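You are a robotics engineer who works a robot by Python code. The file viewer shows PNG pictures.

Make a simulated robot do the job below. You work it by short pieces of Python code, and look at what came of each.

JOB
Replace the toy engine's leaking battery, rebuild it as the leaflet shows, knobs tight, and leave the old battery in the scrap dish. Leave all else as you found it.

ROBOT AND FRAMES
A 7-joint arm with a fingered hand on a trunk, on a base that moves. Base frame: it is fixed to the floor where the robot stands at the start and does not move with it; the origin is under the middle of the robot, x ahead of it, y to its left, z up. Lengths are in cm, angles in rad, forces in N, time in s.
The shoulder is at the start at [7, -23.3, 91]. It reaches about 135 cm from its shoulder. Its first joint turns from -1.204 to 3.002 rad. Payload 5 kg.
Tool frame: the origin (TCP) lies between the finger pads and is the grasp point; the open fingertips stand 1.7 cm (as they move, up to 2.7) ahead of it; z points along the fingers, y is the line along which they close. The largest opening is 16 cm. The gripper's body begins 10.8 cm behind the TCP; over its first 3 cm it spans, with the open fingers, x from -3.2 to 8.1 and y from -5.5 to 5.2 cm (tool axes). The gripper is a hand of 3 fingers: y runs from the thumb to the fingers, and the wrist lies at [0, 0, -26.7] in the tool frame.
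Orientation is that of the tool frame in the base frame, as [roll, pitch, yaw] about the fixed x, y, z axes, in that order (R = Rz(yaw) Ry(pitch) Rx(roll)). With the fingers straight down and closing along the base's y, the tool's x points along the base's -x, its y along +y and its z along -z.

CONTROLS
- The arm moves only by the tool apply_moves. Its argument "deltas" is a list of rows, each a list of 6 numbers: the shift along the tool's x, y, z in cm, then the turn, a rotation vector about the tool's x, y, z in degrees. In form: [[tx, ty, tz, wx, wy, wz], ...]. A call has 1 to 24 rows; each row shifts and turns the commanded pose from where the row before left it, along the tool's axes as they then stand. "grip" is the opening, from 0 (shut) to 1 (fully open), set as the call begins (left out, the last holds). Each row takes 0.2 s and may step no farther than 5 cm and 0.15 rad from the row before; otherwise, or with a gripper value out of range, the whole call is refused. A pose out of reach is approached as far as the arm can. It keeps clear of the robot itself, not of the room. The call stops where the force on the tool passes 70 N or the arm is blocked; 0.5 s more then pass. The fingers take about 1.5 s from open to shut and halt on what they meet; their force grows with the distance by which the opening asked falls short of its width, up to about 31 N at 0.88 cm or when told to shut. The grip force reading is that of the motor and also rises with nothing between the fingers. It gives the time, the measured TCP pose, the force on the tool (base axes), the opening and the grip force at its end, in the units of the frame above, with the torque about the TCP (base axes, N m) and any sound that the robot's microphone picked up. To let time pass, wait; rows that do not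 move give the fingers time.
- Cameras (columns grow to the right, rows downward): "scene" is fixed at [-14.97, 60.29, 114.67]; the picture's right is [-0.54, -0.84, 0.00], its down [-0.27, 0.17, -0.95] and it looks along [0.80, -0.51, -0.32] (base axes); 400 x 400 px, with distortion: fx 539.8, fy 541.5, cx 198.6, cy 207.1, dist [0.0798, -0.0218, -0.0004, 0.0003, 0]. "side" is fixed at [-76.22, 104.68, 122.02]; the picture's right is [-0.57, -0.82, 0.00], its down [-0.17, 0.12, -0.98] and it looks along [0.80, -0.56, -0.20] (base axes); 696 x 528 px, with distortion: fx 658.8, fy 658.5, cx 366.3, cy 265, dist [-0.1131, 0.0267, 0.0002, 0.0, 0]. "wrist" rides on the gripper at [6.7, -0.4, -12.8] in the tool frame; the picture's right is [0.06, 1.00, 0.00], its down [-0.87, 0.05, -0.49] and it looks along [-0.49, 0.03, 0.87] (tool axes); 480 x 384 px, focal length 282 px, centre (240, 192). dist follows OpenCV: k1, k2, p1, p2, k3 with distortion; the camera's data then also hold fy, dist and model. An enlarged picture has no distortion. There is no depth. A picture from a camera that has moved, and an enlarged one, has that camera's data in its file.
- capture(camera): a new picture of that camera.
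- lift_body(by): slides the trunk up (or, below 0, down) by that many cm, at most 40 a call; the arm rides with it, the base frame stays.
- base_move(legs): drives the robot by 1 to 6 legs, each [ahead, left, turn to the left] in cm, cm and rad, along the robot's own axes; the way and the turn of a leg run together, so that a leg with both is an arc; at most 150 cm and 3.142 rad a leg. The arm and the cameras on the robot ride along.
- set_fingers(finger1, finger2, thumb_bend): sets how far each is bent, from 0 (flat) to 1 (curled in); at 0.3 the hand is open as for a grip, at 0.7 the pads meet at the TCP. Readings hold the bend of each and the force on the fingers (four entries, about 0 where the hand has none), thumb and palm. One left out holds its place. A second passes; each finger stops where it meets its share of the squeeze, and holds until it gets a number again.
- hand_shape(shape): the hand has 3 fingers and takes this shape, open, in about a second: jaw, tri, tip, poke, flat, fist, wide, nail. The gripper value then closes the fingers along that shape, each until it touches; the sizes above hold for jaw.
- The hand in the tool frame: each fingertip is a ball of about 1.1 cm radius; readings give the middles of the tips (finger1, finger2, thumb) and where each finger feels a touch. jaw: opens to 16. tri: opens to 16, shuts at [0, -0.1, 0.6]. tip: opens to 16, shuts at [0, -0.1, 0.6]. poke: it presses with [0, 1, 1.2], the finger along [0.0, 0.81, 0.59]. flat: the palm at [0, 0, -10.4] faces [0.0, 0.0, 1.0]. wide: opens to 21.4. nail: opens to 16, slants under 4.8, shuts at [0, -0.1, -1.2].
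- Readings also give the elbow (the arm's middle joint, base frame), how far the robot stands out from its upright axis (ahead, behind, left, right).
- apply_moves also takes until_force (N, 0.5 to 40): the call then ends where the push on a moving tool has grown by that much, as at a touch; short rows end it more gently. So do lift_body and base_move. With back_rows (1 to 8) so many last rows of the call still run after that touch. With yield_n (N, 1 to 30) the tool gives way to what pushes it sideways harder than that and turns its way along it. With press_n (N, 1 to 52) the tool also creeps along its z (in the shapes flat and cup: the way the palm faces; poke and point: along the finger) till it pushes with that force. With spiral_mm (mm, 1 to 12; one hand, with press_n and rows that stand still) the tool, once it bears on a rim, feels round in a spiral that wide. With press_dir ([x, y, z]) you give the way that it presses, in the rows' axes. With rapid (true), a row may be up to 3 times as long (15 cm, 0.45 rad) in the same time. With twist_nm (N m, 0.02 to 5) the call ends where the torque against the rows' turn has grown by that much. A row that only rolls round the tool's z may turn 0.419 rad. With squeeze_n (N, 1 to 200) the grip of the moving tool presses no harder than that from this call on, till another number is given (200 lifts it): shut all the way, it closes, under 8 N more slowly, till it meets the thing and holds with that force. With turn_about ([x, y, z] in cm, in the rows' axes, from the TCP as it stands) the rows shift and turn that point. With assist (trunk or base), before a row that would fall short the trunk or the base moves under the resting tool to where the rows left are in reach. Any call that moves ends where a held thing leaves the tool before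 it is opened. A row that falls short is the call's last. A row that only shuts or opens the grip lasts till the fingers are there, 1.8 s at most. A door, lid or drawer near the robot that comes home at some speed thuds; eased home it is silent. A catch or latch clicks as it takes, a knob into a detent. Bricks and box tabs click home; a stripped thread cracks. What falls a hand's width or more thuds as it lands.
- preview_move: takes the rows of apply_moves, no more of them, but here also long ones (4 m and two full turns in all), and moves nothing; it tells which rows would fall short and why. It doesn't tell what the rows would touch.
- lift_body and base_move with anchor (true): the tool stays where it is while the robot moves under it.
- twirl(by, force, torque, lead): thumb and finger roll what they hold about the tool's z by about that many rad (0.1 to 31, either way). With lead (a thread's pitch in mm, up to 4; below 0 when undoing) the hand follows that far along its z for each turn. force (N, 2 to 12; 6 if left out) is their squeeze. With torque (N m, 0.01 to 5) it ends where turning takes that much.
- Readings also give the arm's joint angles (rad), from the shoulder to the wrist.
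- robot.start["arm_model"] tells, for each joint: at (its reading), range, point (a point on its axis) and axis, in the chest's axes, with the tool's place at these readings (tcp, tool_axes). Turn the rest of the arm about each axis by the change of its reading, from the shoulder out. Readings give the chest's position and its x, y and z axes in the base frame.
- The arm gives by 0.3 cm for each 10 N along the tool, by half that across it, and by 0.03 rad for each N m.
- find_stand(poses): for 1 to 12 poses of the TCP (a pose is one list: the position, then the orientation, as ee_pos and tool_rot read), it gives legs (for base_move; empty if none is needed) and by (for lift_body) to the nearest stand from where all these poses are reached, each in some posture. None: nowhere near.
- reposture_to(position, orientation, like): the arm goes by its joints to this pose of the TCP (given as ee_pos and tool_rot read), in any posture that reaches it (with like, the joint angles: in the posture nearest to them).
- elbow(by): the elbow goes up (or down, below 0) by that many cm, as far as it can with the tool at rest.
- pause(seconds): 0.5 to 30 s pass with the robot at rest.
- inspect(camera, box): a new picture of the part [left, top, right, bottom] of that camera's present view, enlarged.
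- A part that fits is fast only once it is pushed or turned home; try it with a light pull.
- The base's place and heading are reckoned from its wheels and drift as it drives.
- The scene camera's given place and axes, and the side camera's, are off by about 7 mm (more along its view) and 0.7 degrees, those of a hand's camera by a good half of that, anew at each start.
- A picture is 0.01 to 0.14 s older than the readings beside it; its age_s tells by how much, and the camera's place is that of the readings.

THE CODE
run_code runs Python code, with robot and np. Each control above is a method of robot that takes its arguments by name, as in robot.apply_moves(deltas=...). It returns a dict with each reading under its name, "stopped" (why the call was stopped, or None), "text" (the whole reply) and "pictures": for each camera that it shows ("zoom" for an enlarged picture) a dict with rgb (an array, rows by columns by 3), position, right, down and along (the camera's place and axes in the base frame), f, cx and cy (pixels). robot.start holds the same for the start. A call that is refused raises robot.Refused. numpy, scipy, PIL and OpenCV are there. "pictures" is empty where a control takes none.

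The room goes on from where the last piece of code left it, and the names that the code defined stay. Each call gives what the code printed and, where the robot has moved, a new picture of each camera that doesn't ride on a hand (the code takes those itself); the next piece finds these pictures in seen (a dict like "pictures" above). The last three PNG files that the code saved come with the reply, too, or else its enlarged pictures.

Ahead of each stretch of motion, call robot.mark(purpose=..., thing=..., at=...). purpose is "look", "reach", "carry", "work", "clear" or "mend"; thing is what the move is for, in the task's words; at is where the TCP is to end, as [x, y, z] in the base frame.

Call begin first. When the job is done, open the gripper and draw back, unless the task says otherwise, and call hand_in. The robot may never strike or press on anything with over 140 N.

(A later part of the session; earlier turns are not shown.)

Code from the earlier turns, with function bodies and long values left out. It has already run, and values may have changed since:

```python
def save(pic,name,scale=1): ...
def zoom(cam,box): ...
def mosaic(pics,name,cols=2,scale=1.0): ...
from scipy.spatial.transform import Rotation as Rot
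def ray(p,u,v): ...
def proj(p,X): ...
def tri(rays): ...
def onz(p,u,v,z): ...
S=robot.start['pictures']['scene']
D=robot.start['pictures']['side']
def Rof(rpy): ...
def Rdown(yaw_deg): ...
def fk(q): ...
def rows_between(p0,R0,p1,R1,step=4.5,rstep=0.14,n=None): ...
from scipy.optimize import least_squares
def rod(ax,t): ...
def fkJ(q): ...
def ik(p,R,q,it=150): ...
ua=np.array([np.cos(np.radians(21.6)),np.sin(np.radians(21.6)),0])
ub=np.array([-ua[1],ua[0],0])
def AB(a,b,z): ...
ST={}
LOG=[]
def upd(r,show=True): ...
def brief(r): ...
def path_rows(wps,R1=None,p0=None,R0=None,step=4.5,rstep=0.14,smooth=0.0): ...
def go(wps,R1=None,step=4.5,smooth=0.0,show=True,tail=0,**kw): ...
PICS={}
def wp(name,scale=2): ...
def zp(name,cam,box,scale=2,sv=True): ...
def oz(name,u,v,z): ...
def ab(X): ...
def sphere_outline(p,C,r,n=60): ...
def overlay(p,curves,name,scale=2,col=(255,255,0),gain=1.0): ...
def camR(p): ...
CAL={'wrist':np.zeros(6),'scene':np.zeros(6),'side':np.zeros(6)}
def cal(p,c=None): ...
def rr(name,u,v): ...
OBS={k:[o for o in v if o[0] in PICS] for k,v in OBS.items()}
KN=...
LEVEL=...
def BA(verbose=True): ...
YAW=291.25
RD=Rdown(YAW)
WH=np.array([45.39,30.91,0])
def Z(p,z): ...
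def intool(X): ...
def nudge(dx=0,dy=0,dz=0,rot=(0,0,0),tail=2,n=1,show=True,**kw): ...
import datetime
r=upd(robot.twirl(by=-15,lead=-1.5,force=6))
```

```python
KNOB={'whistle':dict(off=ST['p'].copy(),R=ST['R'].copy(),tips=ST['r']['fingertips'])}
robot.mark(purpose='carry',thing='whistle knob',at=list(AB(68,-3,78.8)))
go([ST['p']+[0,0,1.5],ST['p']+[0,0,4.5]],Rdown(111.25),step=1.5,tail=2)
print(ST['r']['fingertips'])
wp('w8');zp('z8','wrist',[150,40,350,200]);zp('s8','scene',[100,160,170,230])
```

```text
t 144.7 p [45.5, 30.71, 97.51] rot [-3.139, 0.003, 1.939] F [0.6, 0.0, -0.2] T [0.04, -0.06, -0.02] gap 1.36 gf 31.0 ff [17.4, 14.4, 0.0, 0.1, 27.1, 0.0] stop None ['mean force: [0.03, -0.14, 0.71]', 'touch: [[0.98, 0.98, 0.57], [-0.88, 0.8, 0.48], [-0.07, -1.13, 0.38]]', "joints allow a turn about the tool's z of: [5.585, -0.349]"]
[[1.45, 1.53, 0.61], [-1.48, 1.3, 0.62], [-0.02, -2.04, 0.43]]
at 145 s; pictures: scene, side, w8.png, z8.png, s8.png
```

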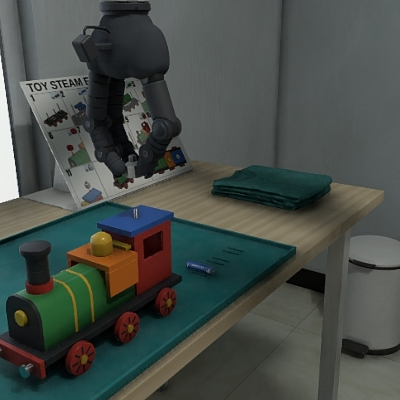

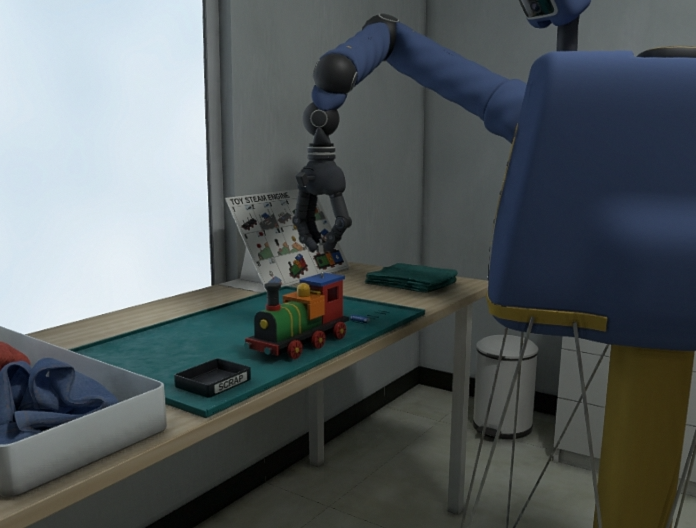

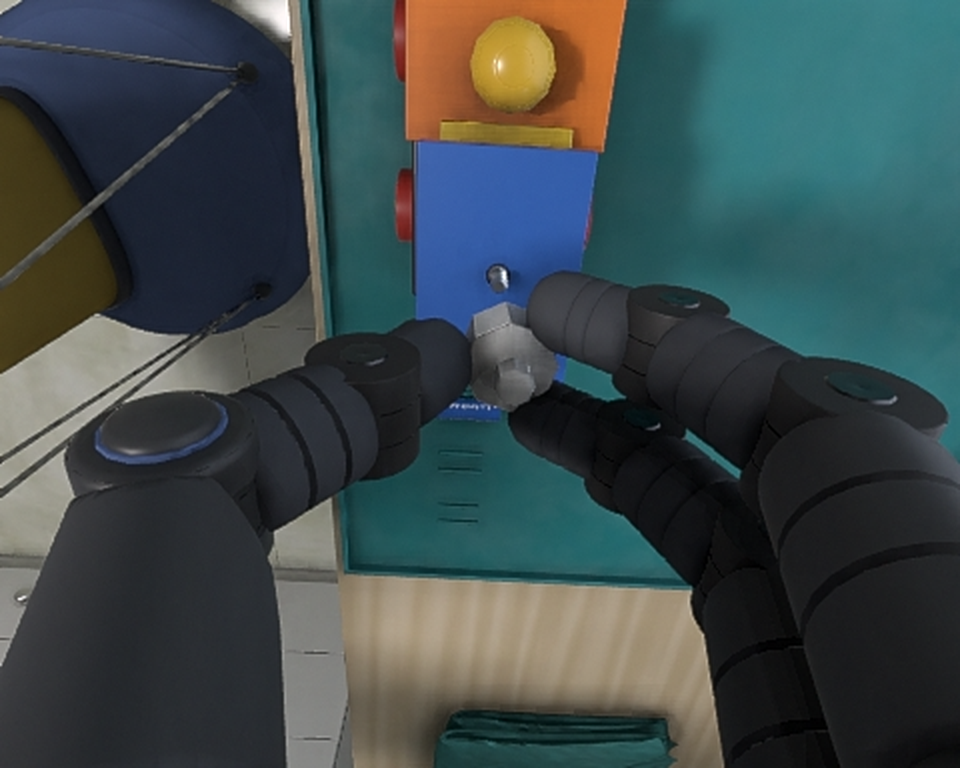

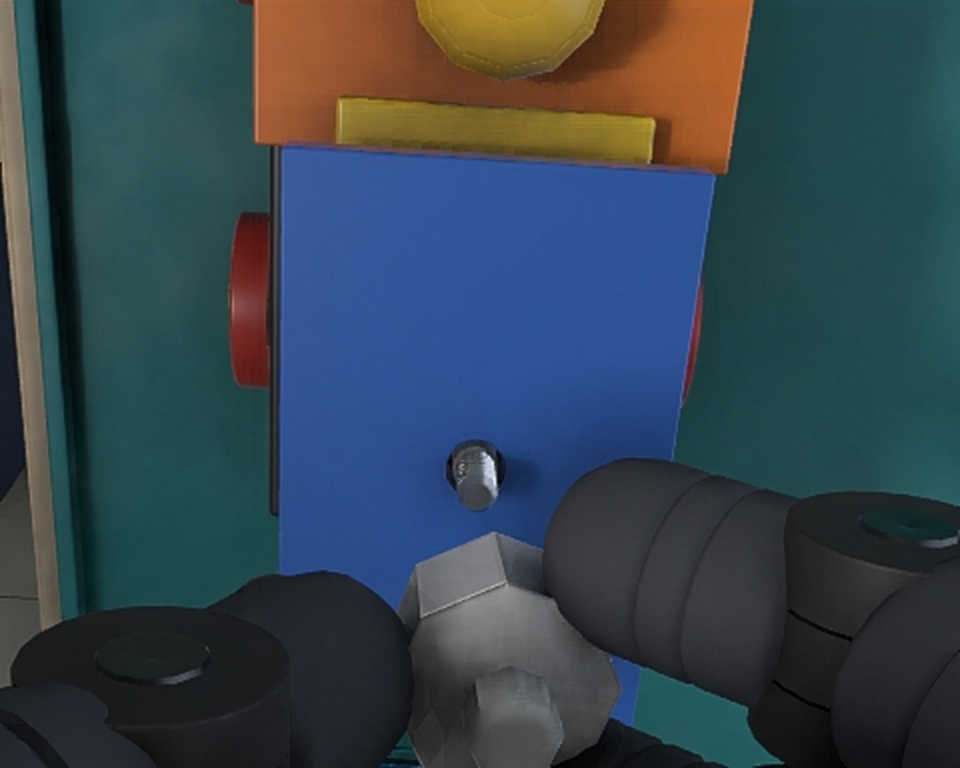

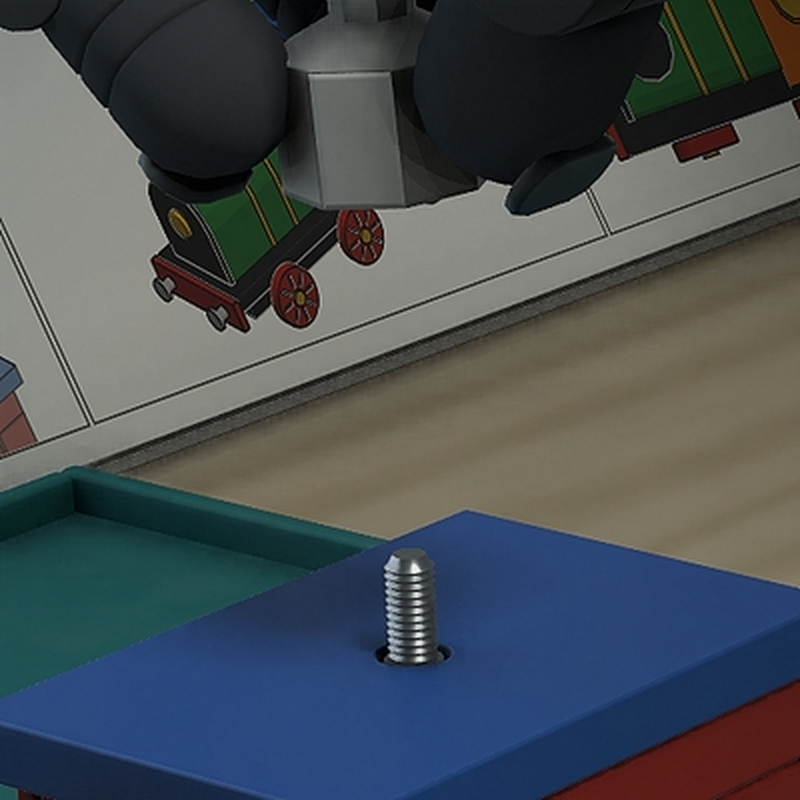

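```python
PICS['w8']['cam']='wrist';PICS['w8']['scale']=2
OBS['roof_front_near'].append(('z8',282,149));OBS['roof_front_far'].append(('z8',714,177))
OBS['post3']=[('z8',478,492),('s8',407,552)]
OBS['hole3']=[('z8',476,468),('s8',413,655)]
OBS['roof_rear_far'].append(('s8',466,511))
OBS['tank_rear_near']=[('z8',255,142),('sE',685,309),('z3a',694,679)]
OBS['tank_rear_far']=[('z8',727,173),('z3a',239,649),('z3e',659,172)]
OBS['mat_near_right']=[('w8',343,574),('S',296,249)]
OBS.pop('mat_near_left')
S['cam']='scene';S['scale']=1;PICS['S']=S
LEVEL[0].append('hole3');LEVEL[1]+=['tank_rear_near','tank_rear_far']
def BA(verbose=True,sp=0.07,sr=0.12):
    names=list(OBS);X0=np.array([tri([rr(*t) for t in OBS[k]])[0] for k in names])
    cams=['wrist','scene','side']
    key=lambda nm:tuple(np.round(PICS[nm]['position'],1))
    grp=sorted({key(o[0]) for k in names for o in OBS[k] if PICS[o[0]]['cam']=='wrist'});G=len(grp)
    pri=np.r_[[.4]*3,[.4]*3,[.8,.8,1.5],[.8]*3,[.8,.8,1.5],[.8]*3,([sp]*3+[sr]*3)*G];n0=len(pri)
    def res(x,det=False):
        C={c:x[6*i:6*i+6] for i,c in enumerate(cams)};X=x[n0:].reshape(-1,3);out=[x[:n0]/pri];cache={};D=[]
        def one(nm,u,v,P,sg,rigid=False):
            if (nm,rigid) not in cache:
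                c=C[PICS[nm]['cam']]
                if PICS[nm]['cam']=='wrist' and not rigid:g=grp.index(key(nm));c=c+x[18+6*g:24+6*g]
                cache[nm,rigid]=cal(PICS[nm],c)
            p=cache[nm,rigid];s=p['scale'];q=proj(p,P)[0];dep=(P-p['position'])@p['along']
            e=(q-((np.array([u,v])+.5)/s-.5))*dep/p['f']
            if sg is None: sg=np.hypot(0.02,1.5/s*dep/p['f'])
            return e,sg
        for i,k in enumerate(names):
            for o in OBS[k]:
                e,sg=one(*o[:3],X[i],None);out.append(e/sg);D.append((k,o[0],e))
        for o in KN:
            e,sg=one(*o,rigid=True);out.append(e/sg);D.append(('known',o[0],e))
        for L in LEVEL:
            z=np.array([X[names.index(k),2] for k in L]);out.append((z-z.mean())/0.03)
        return D if det else np.concatenate(out)
    s=least_squares(res,np.r_[np.concatenate([CAL[c] for c in cams]),np.zeros(6*G),X0.ravel()],loss='soft_l1')
    cov=np.linalg.inv(s.jac.T@s.jac);sd=np.sqrt(np.diag(cov))
    for i,c in enumerate(cams):CAL[c]=s.x[6*i:6*i+6];print(c,CAL[c],sd[6*i:6*i+6])
    X=s.x[n0:].reshape(-1,3)
    if verbose:
        for g in range(G):print([float(v) for v in grp[g]],s.x[18+6*g:24+6*g])
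        for i,k in enumerate(names):print(k,X[i],ab(X[i]),sd[n0+3*i:n0+3+3*i])
        print([(k,n,np.round(e,2).tolist()) for k,n,e in res(s.x,True) if np.linalg.norm(e)>0.08])
    return dict(zip(names,X))
PTS=BA()
PARK={'whistle':AB(68,-3,0)}
# turn back by +180 deg about the tool's z on the way
def go_turn(wps,yaw_to,way,**kw):
    """like go, for big yaw changes; way=+1: tool z positive (yaw falls), -1: yaw grows"""
    R0=ST['R'];y0=np.degrees(np.arctan2(R0[1,0],R0[0,0]));d=(yaw_to-y0)%360
    if way>0:d-=360
    rows=path_rows(wps,Rdown(y0),step=min(4.5,kw.pop('step',4.5)),smooth=kw.pop('smooth',0),rstep=1)
    return d,rows
def path_rows2(wps,dyaw,R1,step=4.5,smooth=0.0,rstep=0.145):
    p0=ST['p'];R0=ST['R']
    L=np.linalg.norm(np.diff(np.array([p0]+list(wps)),axis=0),axis=1).sum()
    n=int(np.ceil(max(L/step,abs(np.radians(dyaw))/rstep)))
    base=path_rows(wps,R0,step=L/n*1.0001,smooth=smooth);n=max(n,len(base))
    X=np.vstack([p0,p0+np.cumsum([R0@np.array(r[:3]) for r in base],0)])
    X=np.stack([np.interp(np.linspace(0,1,n+1),np.linspace(0,1,len(X)),X[:,k]) for k in range(3)],1)
    Rz=lambda a:Rot.from_euler('z',a,degrees=True).as_matrix()
    fix=Rot.from_matrix((Rz(dyaw)@R0).T@R1).as_rotvec()
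    Rs=[Rz(dyaw*i/n)@R0@Rot.from_rotvec(fix*i/n).as_matrix() for i in range(n+1)]
    return [[float(v) for v in list(Rs[i].T@(X[i+1]-X[i]))+list(np.degrees(Rot.from_matrix(Rs[i].T@Rs[i+1]).as_rotvec()))] for i in range(n)]
def dyaw_to(yaw,sign):
    R0=ST['R'];y0=np.degrees(np.arctan2(R0[1,0],R0[0,0]));d=(yaw-y0)%360
    return d-360 if sign<0 else d
rows=path_rows2([Z(AB(64,1,0),96),Z(PARK['whistle'],82)],dyaw_to(YAW,-1),RD,smooth=6)
print(len(rows),robot.preview_move(deltas=rows)['text'])
```

```text
wrist [-0.67 -0.07  0.25  0.44  0.08 -0.19] [0.08 0.08 0.13 0.17 0.19 0.19]
scene [-0.07  0.23 -1.63 -0.17  0.49  0.61] [0.26 0.23 0.34 0.16 0.19 0.2 ]
side [-0.74 -0.06  0.54  0.25  0.39 -0.55] [0.51 0.4  0.72 0.15 0.19 0.24]
[42.8, 36.9, 110.2] [-0.04  0.01  0.    0.   -0.01  0.  ]
[47.6, 24.7, 114.9] [ 0.01 -0.01  0.    0.02  0.02 -0.01]
[47.6, 24.8, 114.8] [ 0.02 -0.04 -0.01  0.03  0.03 -0.02]
[48.1, 24.9, 104.9] [-0.03  0.12  0.04 -0.01 -0.03  0.02]
[59.5, 13.8, 125.8] [-0.03 -0.02  0.01  0.01 -0.04 -0.02]
[80.6, 13.4, 140.2] [ 0.    0.02 -0.   -0.03 -0.    0.  ]
wh_top [45.49 30.87 92.81] [53.66 11.96 92.81] [0.06 0.06 0.12]
roof_rear_near [44.31 25.77 90.02] [50.68  7.65 90.02] [0.06 0.06 0.12]
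roof_rear_far [49.83 27.92 90.01] [56.6   7.61 90.01] [0.06 0.05 0.12]
roof_front_near [41.11 33.86 90.  ] [50.69 16.34 90.  ] [0.06 0.06 0.12]
roof_front_far [46.63 36.01 90.01] [56.61 16.32 90.01] [0.06 0.06 0.12]
tank_front_near [38.64 38.19 87.3 ] [49.98 21.28 87.3 ] [0.08 0.08 0.13]
tank_front_far [45.49 40.84 87.32] [57.33 21.22 87.32] [0.07 0.08 0.13]
chim_top [39.49 46.22 91.69] [53.73 28.44 91.69] [0.1  0.1  0.13]
deck_rear_near [43.28 25.29 80.76] [49.55  7.59 80.76] [0.07 0.07 0.14]
deck_rear_far [50.91 28.29 80.75] [57.75  7.56 80.75] [0.07 0.07 0.15]
wh_v_rear [45.96 29.72 91.76] [53.67 10.71 91.76] [0.06 0.07 0.17]
wh_v_front [45.04 32.01 91.71] [53.66 13.18 91.71] [0.07 0.08 0.18]
wh_v_near [44.33 30.42 91.66] [52.42 11.97 91.66] [0.07 0.07 0.17]
bat_plus [47.15 17.02 77.61] [50.1  -1.53 77.61] [0.08 0.08 0.15]
leaf_tl [103.12  28.23 102.39] [106.27 -11.71 102.39] [0.25 0.21 0.27]
leaf_bl [88.97 22.76 76.71] [ 91.1  -11.59  76.71] [0.2  0.17 0.27]
leaf_br [104.49 -16.07  76.7 ] [ 91.24 -53.4   76.7 ] [0.33 0.28 0.27]
mat_far_right [89.71 16.2  77.43] [ 89.37 -17.96  77.43] [0.23 0.17 0.22]
wh_v_far [46.61 31.41 91.41] [54.9  12.04 91.41] [0.06 0.1  0.26]
post3 [45.42 30.96 91.33] [53.63 12.06 91.33] [0.07 0.06 0.12]
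hole3 [45.47 30.91 90.02] [53.65 12.   90.02] [0.06 0.06 0.12]
tank_rear_near [40.58 33.38 87.34] [50.02 16.1  87.34] [0.07 0.07 0.13]
tank_rear_far [47.39 36.06 87.32] [57.33 16.08 87.32] [0.06 0.07 0.13]
mat_near_right [46.94 -0.5  77.46] [ 43.46 -17.74  77.46] [0.22 0.52 0.46]
[('leaf_tl', 'sL', [0.1, 0.04]), ('leaf_bl', 'sL', [-0.05, 0.07]), ('leaf_br', 'sL', [-0.11, -0.02]), ('tank_rear_near', 'sE', [-0.02, 0.12]), ('mat_near_right', 'S', [0.18, -0.22]), ('known', 'z3d', [0.19, 0.01]), ('known', 'z3d', [0.13, -0.05]), ('known', 'z3e', [-0.12, 0.0]), ('known', 's3', [-0.2, 0.04]), ('known', 's3', [0.23, 0.21])]
22 every row is in reach
fingertips at the last pose, as now bent (base frame): [[63.5, 20.5, 81.5], [62.6, 23.4, 81.5], [66.2, 23.2, 81.7]]
at 145 s; pictures: scene, side
```

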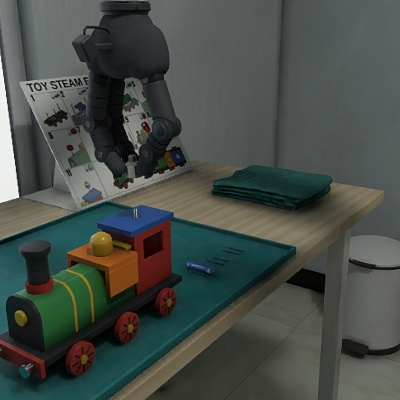

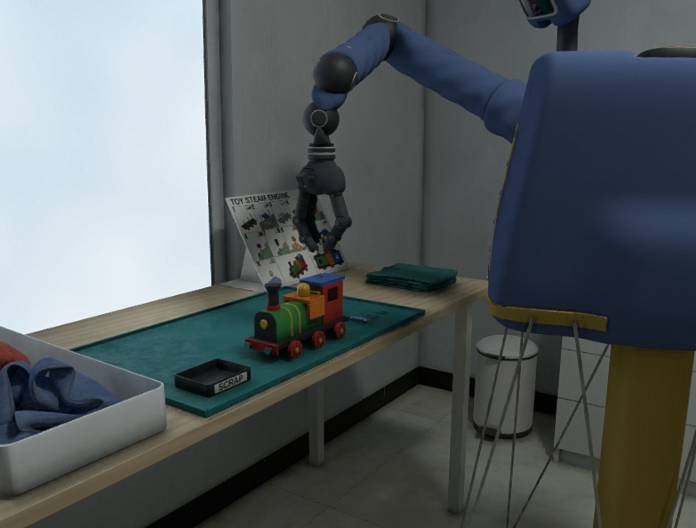

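```python
upd(robot.apply_moves(deltas=rows+[[0]*6],squeeze_n=10))
go([Z(PARK['whistle'],79.8),Z(PARK['whistle'],78.2)],RD,step=0.4,until_force=2.0)
print(ST['r']['fingertips'],ST['r']['joint angles'])
zp('z9','wrist',[130,90,370,282]);q=proj(cal(dict(D,cam='side')),ST['p'])[0];print(q)
zp('s9','scene',[150,190,230,270])
```

```text
t 149.7 p [64.5, 22.4, 82.04] rot [3.14, 0.005, -1.196] F [0.8, -0.1, 0.2] T [0.0, 0.02, -0.01] gap 1.36 gf 9.5 ff [7.6, 5.9, 0.0, 0.0, 9.1, 0.0] stop None ['touch: [[1.01, 0.9, 0.66], [-0.7, 0.93, 0.41], [-0.04, -1.22, 0.3]]', "joints allow a turn about the tool's z of: [2.967, -2.967]"]
t 152.4 p [64.15, 22.25, 78.58] rot [-3.14, -0.002, -1.201] F [-0.6, 0.3, -0.1] T [0.01, 0.01, 0.01] gap 1.39 gf 10.2 ff [8.8, 5.6, 0.0, 0.1, 9.8, 0.0] stop stopped in row 10: the force on the tool changed by as much as was asked; the commanded pose now lies on the row's line, as far along as the tool got ['touch: [[0.96, 0.83, 0.56], [-0.81, 0.94, 0.49], [-0.11, -1.16, 0.42]]', "joints allow a turn about the tool's z of: [2.967, -2.967]", "stopped in row 10: the force on the tool changed by as much as was asked; the commanded pose now lies on the row's line, as far along as the tool got"]
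[[1.45, 1.4, 0.59], [-1.48, 1.3, 0.62], [0.02, -2.13, 0.42]] [1.836, 0.707, -2.079, 2.084, -1.189, 0.007, 0.031]
[312.89 304.07]
at 152 s; pictures: scene, side, z9.png, s9.png
```

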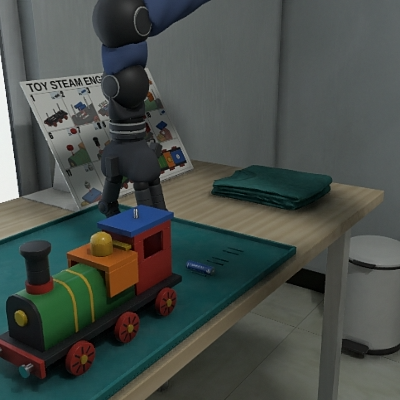

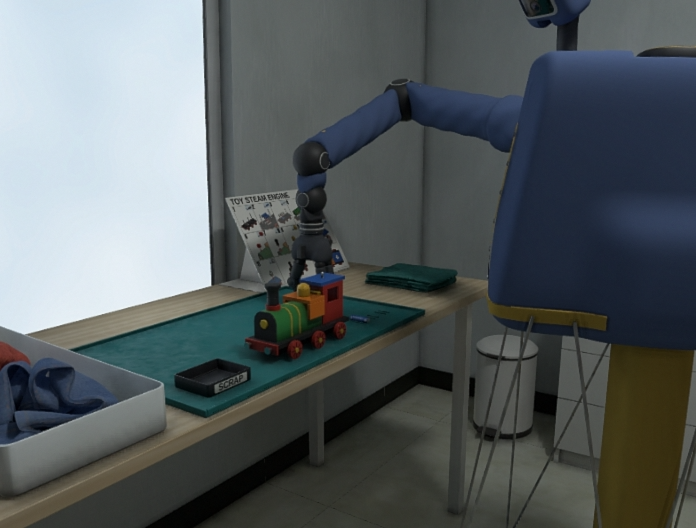

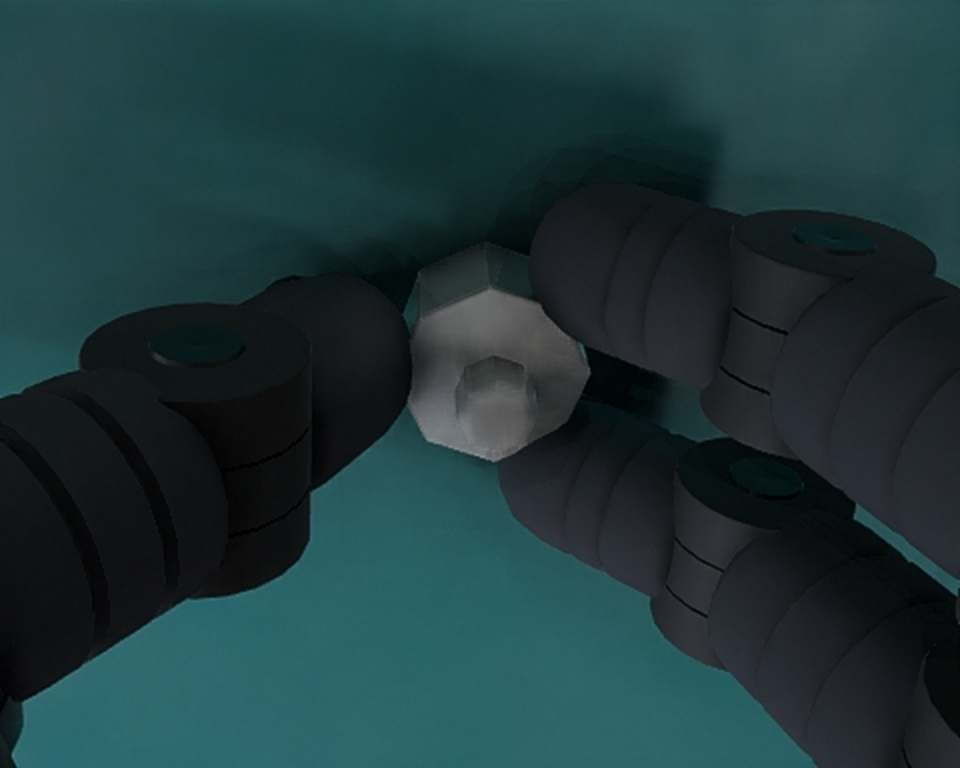

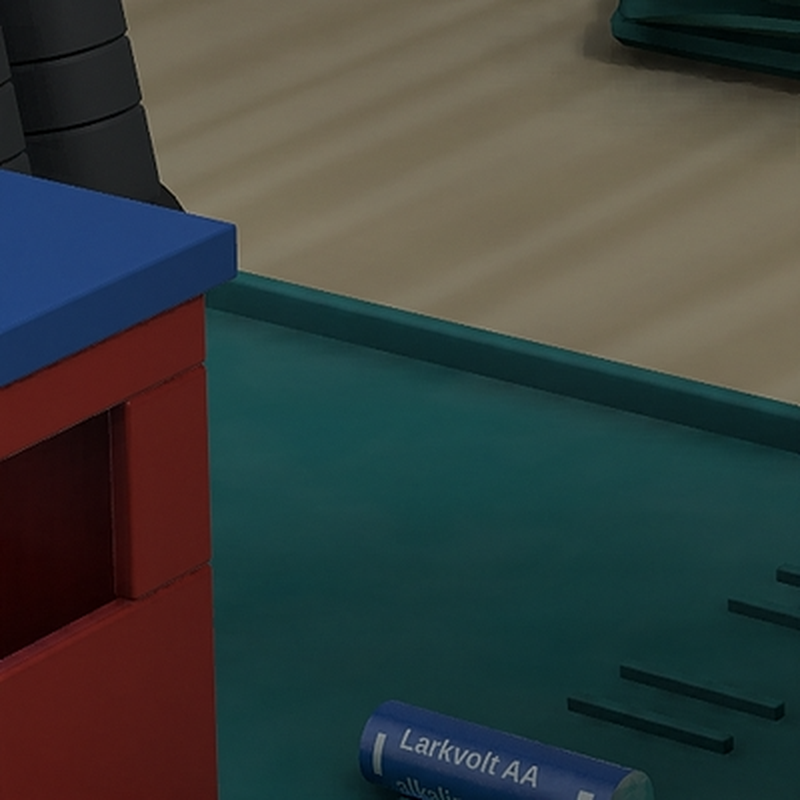

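```python
KNOB['whistle']['park']=ST['p'].copy()
robot.mark(purpose='clear',thing='whistle knob',at=list(Z(ST['p'],88)))
nudge(tail=2,grip=0.24,show=False)
wp('w10',0);zp('z10','wrist',[130,90,370,282])
go([ST['p']+[0,0,3],Z(AB(66,0,0),94)],RD,smooth=2,tail=1)
zp('z10b','wrist',[130,30,370,222])
robot.mark(purpose='reach',thing='roof',at=list(AB(53.65,12,90.4)))
upd(robot.hand_shape(shape='jaw'),False)
go([AB(53.65,12.0,96)],RD,step=3,grip=0.52,tail=4)
print(ST['r']['fingertips'],ST['r']['joint angles'])
zp('s11','scene',[80,130,200,250])
```

```text
t 155.3 p [61.31, 24.16, 93.98] rot [-3.136, -0.001, -1.201] F [-1.1, 0.6, -0.2] T [0.01, -0.02, -0.01] gap 3.79 gf 0.1 ff [0.1, 0.1, 0.0, 0.0, 0.1, 0.1] stop None ["joints allow a turn about the tool's z of: [2.793, -3.142]"]
t 158.5 p [45.62, 30.89, 95.99] rot [-3.139, -0.001, -1.201] F [0.0, -0.5, -0.3] T [-0.02, -0.03, -0.01] gap 8.41 gf 0.0 ff [0.0, 0.1, 0.0, 0.1, 0.1, 0.1] stop None ['mean force: [-0.12, 0.18, 0.28]', "joints allow a turn about the tool's z of: [2.443, -3.491]"]
[[1.49, 5.04, 0.58], [-1.43, 5.13, 0.61], [0.07, -5.41, 0.51]] [2.073, 0.426, -1.881, 2.26, -1.216, 0.288, 0.518]
at 159 s; pictures: scene, side, z10.png, z10b.png, s11.png
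```

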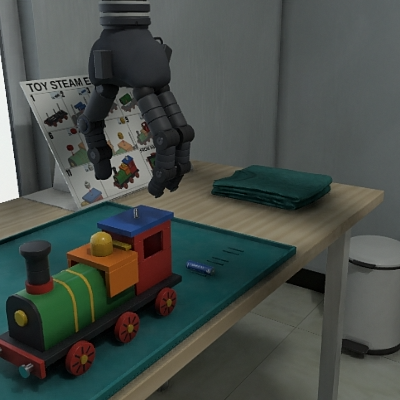

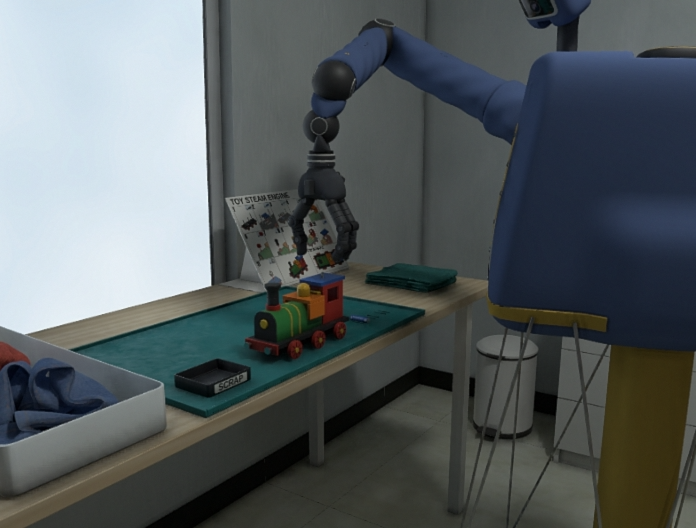

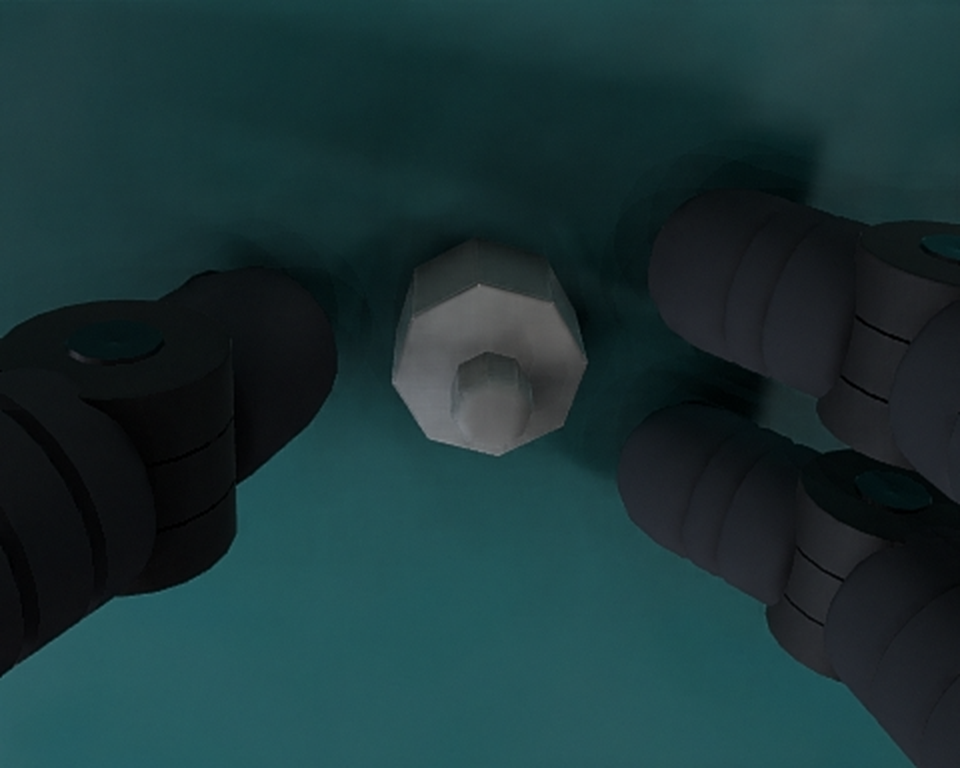

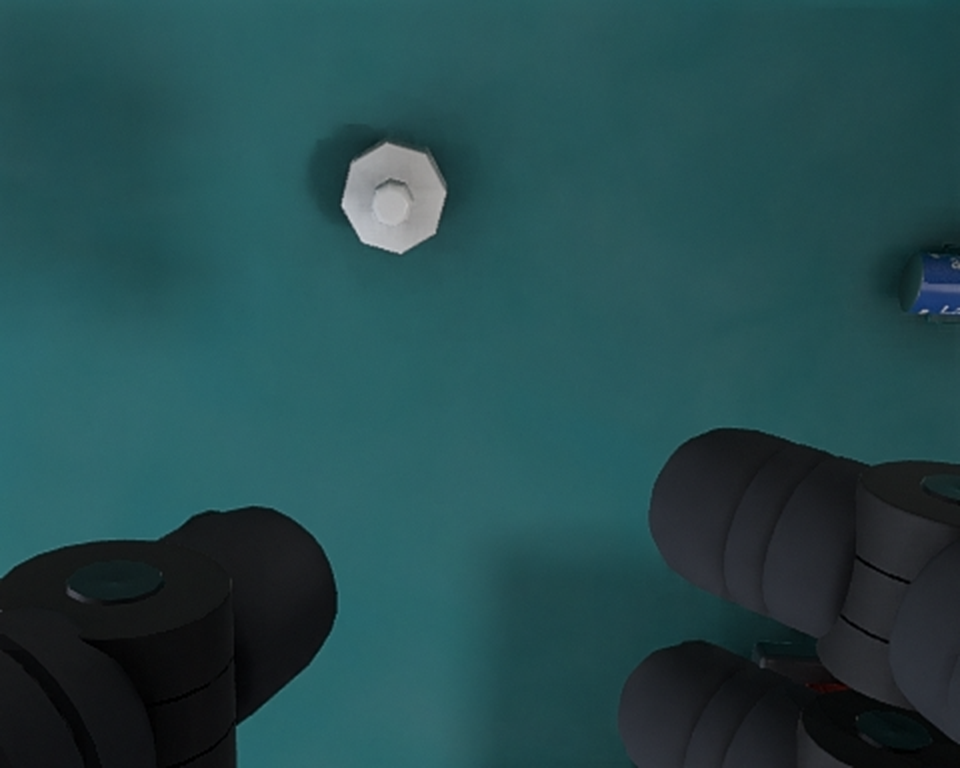

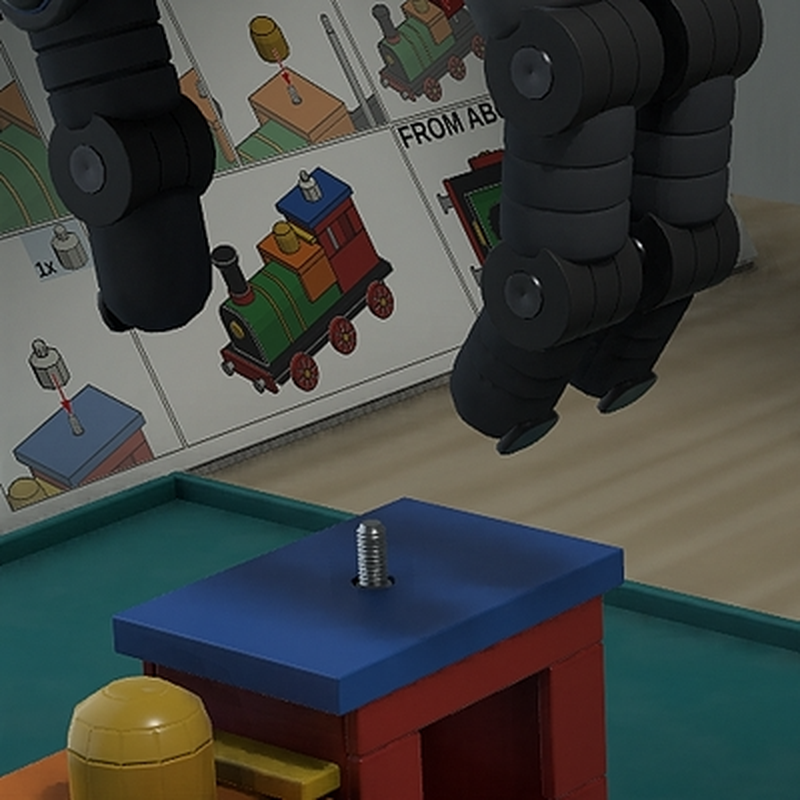

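```python
X,e=tri([rr('z10',492,412),rr('z10b',392,204)]);print('whistle top',X,ab(X),e);KNOB['whistle']['top']=X
go([AB(53.65,12.0,90.33)],RD,step=2,grip=0.47,tail=2)
print(ab(ST['p']))
robot.mark(purpose='reach',thing='roof',at=list(AB(53.65,12,90.33)))
nudge(tail=3,grip=0.0,squeeze_n=12)
print(ST['r']['fingertips'],ab(ST['p']))
wp('roof_g',0);zp('roof_gz','wrist',[130,70,370,262]);zp('s12','scene',[90,170,190,270])
```

```text
whistle top [64.33 22.3  79.16] [68.02 -2.94 79.16] [0.10050415003483196, 0.10050415003481245]
t 159.6 p [45.37, 30.94, 90.1] rot [3.139, -0.003, -1.197] F [-0.7, 0.7, 0.6] T [0.0, -0.03, 0.02] gap 7.44 gf 0.1 ff [0.1, 0.0, 0.0, 0.0, 0.0, 0.0] stop None ['mean force: [0.18, 0.45, -0.61]', "joints allow a turn about the tool's z of: [2.443, -3.491]"]
[53.57 12.07 90.1 ]
t 161.6 p [45.38, 30.95, 90.12] rot [3.139, -0.001, -1.195] F [0.1, 0.9, -0.4] T [0.02, 0.0, -0.04] gap 5.52 gf 12.5 ff [5.3, 5.6, 0.1, 0.1, 11.4, 0.1] stop None ['mean force: [0.48, -0.04, 0.2]', 'touch: [[1.57, 2.98, 0.56], [-1.45, 2.97, 0.6], [-0.02, -3.01, 0.42]]', "joints allow a turn about the tool's z of: [2.443, -3.491]"]
[[1.46, 3.89, 0.63], [-1.46, 3.75, 0.55], [-0.03, -3.91, 0.5]] [53.59 12.07 90.12]
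at 162 s; pictures: scene, side, roof_gz.png, s12.png
```

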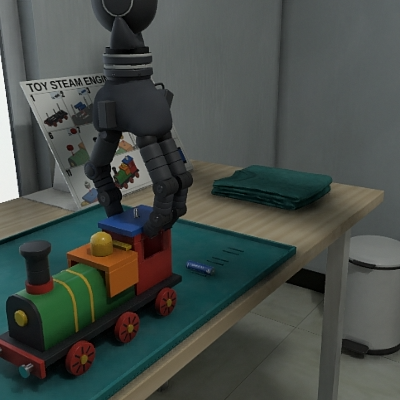

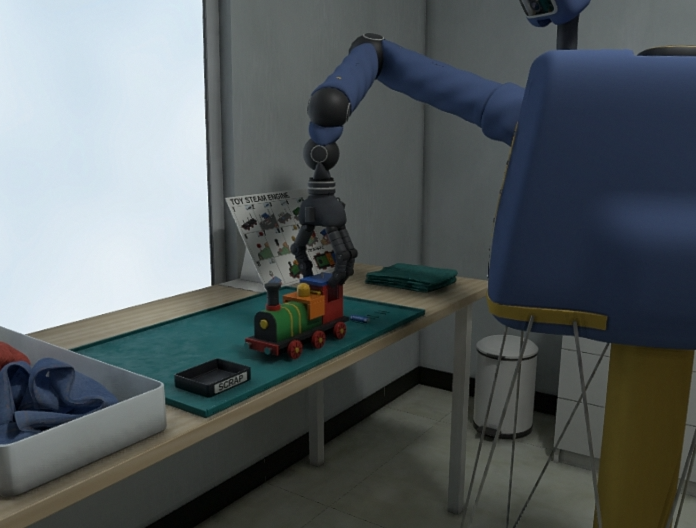

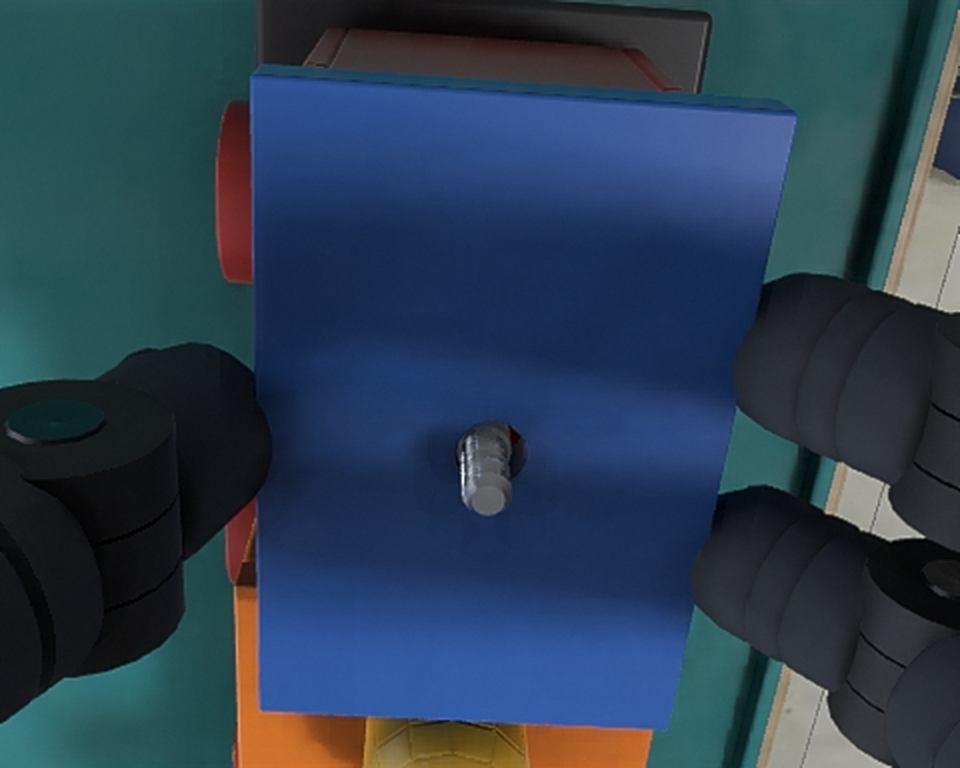

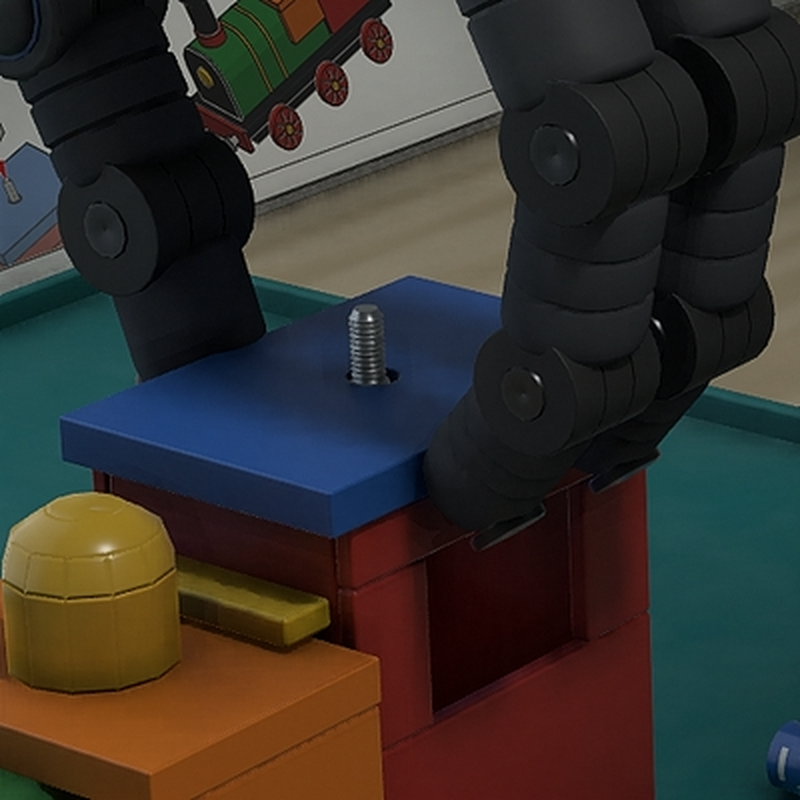

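```python
PART={'roof':dict(grip=ST['p'].copy(),R=ST['R'].copy())}
PARK['roof']=AB(68.5,7.5,0)
robot.mark(purpose='carry',thing='roof',at=list(Z(PARK['roof'],78.6)))
go([ST['p']+[0,0,4.5]],ST['R'],step=1.0,tail=2)
wp('roof_up',0);zp('roof_upz','wrist',[130,20,370,212]);zp('s13','scene',[90,150,190,250])
```

```text
t 163.1 p [45.32, 30.8, 94.96] rot [3.139, -0.001, -1.195] F [0.2, 0.2, -1.1] T [0.02, 0.0, -0.02] gap 5.48 gf 12.4 ff [5.5, 5.8, 0.1, 0.0, 11.5, 0.1] stop None ['mean force: [0.15, 0.43, -0.23]', 'touch: [[1.48, 2.95, 0.66], [-1.56, 3.07, 0.67], [0.01, -2.96, 0.51]]', "joints allow a turn about the tool's z of: [2.443, -3.491]"]
at 163 s; pictures: scene, side, roof_upz.png, s13.png
```

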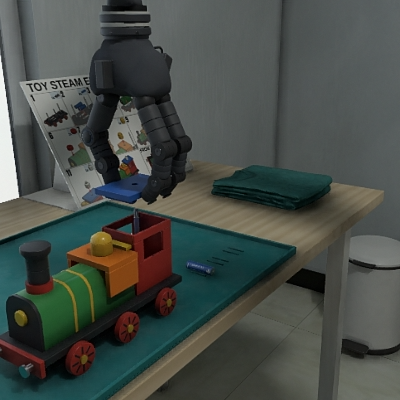

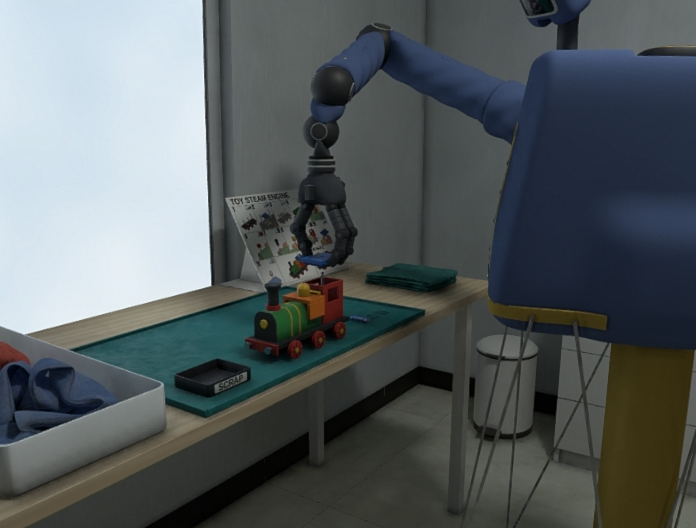

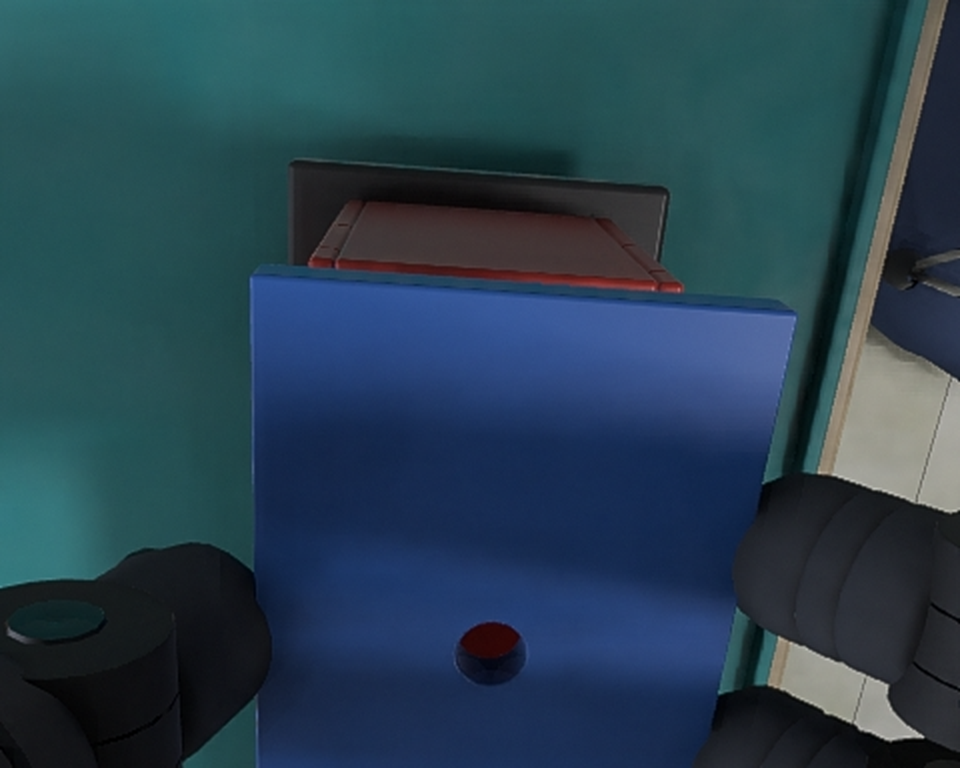

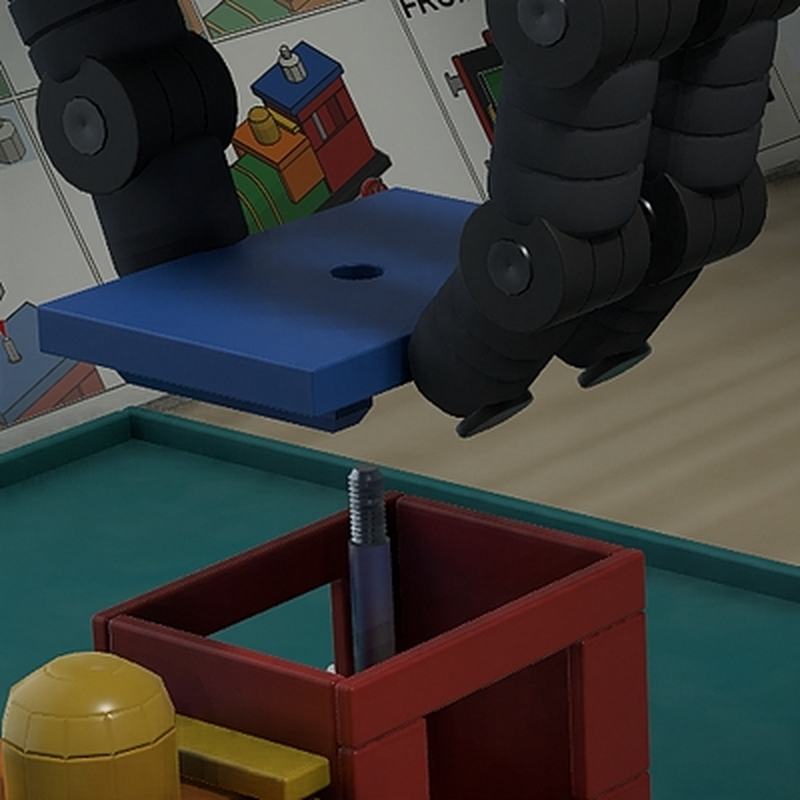

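```python
def on_a(name,u,v,a):
    o,d=rr(name,u,v);return o+d*(a-o@ua)/(d@ua)
def on_b(name,u,v,b):
    o,d=rr(name,u,v);return o+d*(b-o@ub)/(d@ub)
print(ab(on_a('s12',372,377,53.58)),ab(on_a('s13',357,272,53.48)))
print('cab top corners',[ab(oz('s13',*q,89.2)) for q in [(94,617),(351,684),(645,551),(392,492)]])
go([Z(AB(62,9.5,0),95),Z(PARK['roof'],92),Z(PARK['roof'],80.2)],RD,smooth=5,step=3.5,tail=1)
go([Z(PARK['roof'],78.0)],RD,step=0.35,until_force=2.5)
zp('z14','wrist',[130,70,370,262])
```

```text
[53.58 11.99 90.08] [53.48 12.15 94.76]
cab top corners [array([56.45, 15.71, 89.2 ]), array([50.94, 15.55, 89.2 ]), array([50.81,  8.13, 89.2 ]), array([56.44,  8.25, 89.2 ])]
t 165.4 p [60.82, 32.19, 80.2] rot [3.139, 0.004, -1.205] F [0.0, 0.8, 0.3] T [-0.03, 0.0, 0.0] gap 5.48 gf 12.3 ff [5.6, 5.8, 0.0, 0.0, 11.6, 0.0] stop None ['touch: [[1.56, 2.99, 0.58], [-1.45, 3.0, 0.64], [-0.03, -2.98, 0.47]]', "joints allow a turn about the tool's z of: [2.793, -3.142]"]
t 167.3 p [61.05, 32.24, 78.51] rot [3.141, -0.003, -1.197] F [1.2, -0.9, -0.1] T [0.03, 0.0, -0.04] gap 5.48 gf 11.8 ff [5.8, 5.9, 0.1, 0.1, 11.6, 0.0] stop stopped in row 7: the force on the tool changed by as much as was asked; the commanded pose now lies on the row's line, as far along as the tool got ['touch: [[1.54, 3.0, 0.55], [-1.47, 3.0, 0.56], [0.0, -3.04, 0.49]]', "joints allow a turn about the tool's z of: [2.967, -3.142]", "stopped in row 7: the force on the tool changed by as much as was asked; the commanded pose now lies on the row's line, as far along as the tool got"]
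at 167 s; pictures: scene, side, z14.png
```

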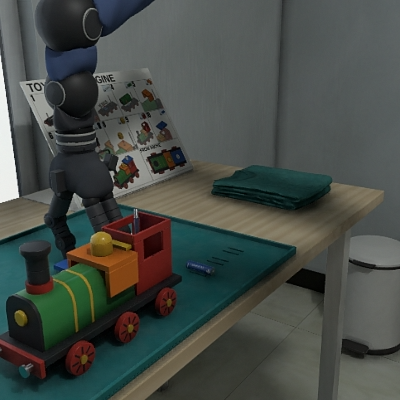

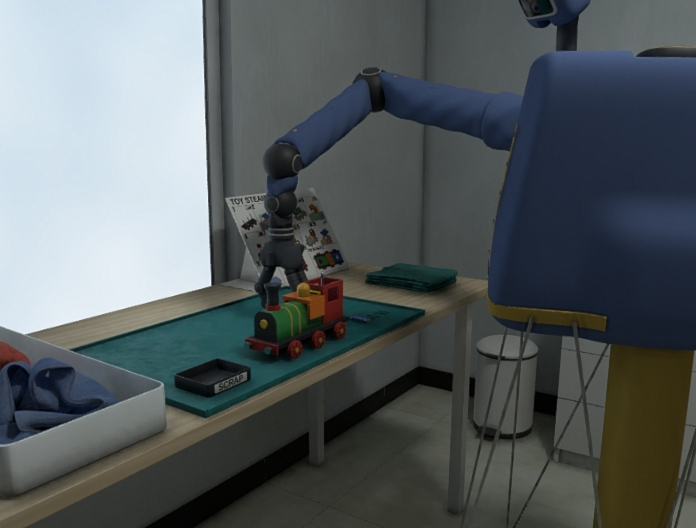

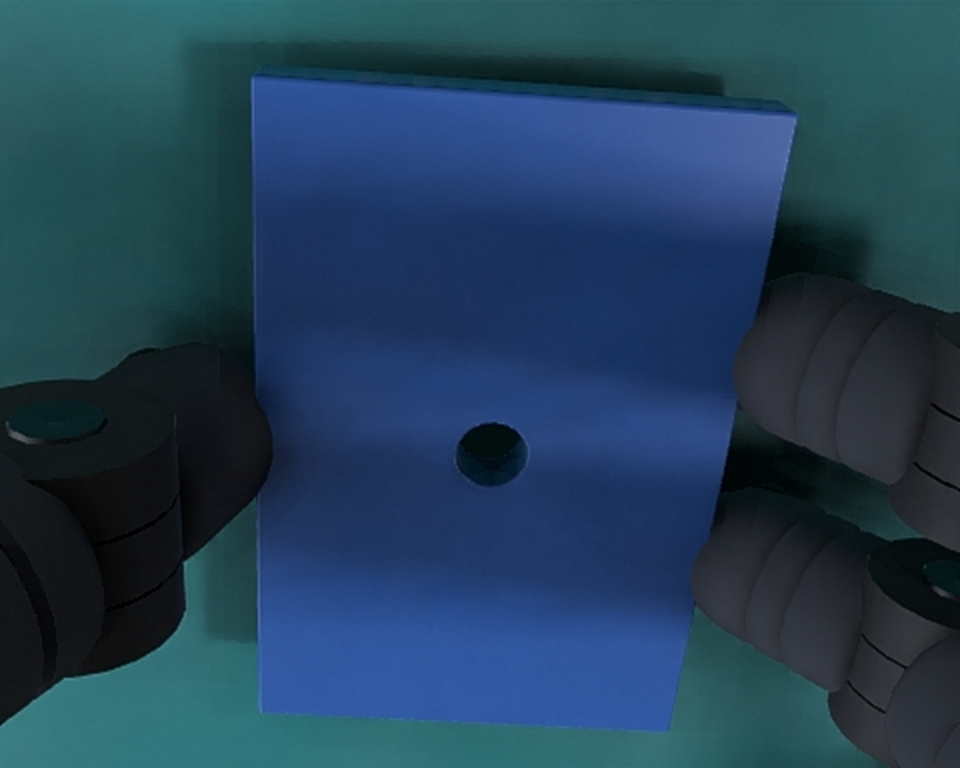

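```python
print('window',[ab(on_a('s12',*q,50.85)) for q in [(435,718),(585,642),(582,484),(426,558)]])
PART['roof']['park']=ST['p'].copy();PART['roof']['parkR']=ST['R'].copy()
robot.mark(purpose='clear',thing='roof',at=list(Z(ST['p'],90)))
nudge(tail=2,grip=0.46,show=False)
zp('roof_p','wrist',[130,70,370,262])
robot.mark(purpose='reach',thing='cab',at=list(AB(53.65,12,84.6)))
go([Z(ST['p'],94),AB(60,10,96.5),AB(53.65,12.0,95)],RD,smooth=5,step=3.5,grip=0.5,tail=2)
wp('w15',0);zp('z15','wrist',[130,40,370,232])
```

```text
window [array([50.85, 13.86, 85.23]), array([50.85,  9.91, 85.16]), array([50.85,  9.86, 88.06]), array([50.85, 13.91, 88.09])]
t 171.5 p [45.39, 30.98, 94.83] rot [-3.137, 0.0, -1.202] F [-0.6, 0.0, -0.2] T [-0.01, 0.0, 0.0] gap 7.98 gf 0.0 ff [0.1, 0.1, 0.0, 0.0, 0.0, 0.1] stop None ['mean force: [-0.34, 0.25, 0.06]', "joints allow a turn about the tool's z of: [2.443, -3.491]"]
at 171 s; pictures: scene, side, roof_p.png, z15.png
```

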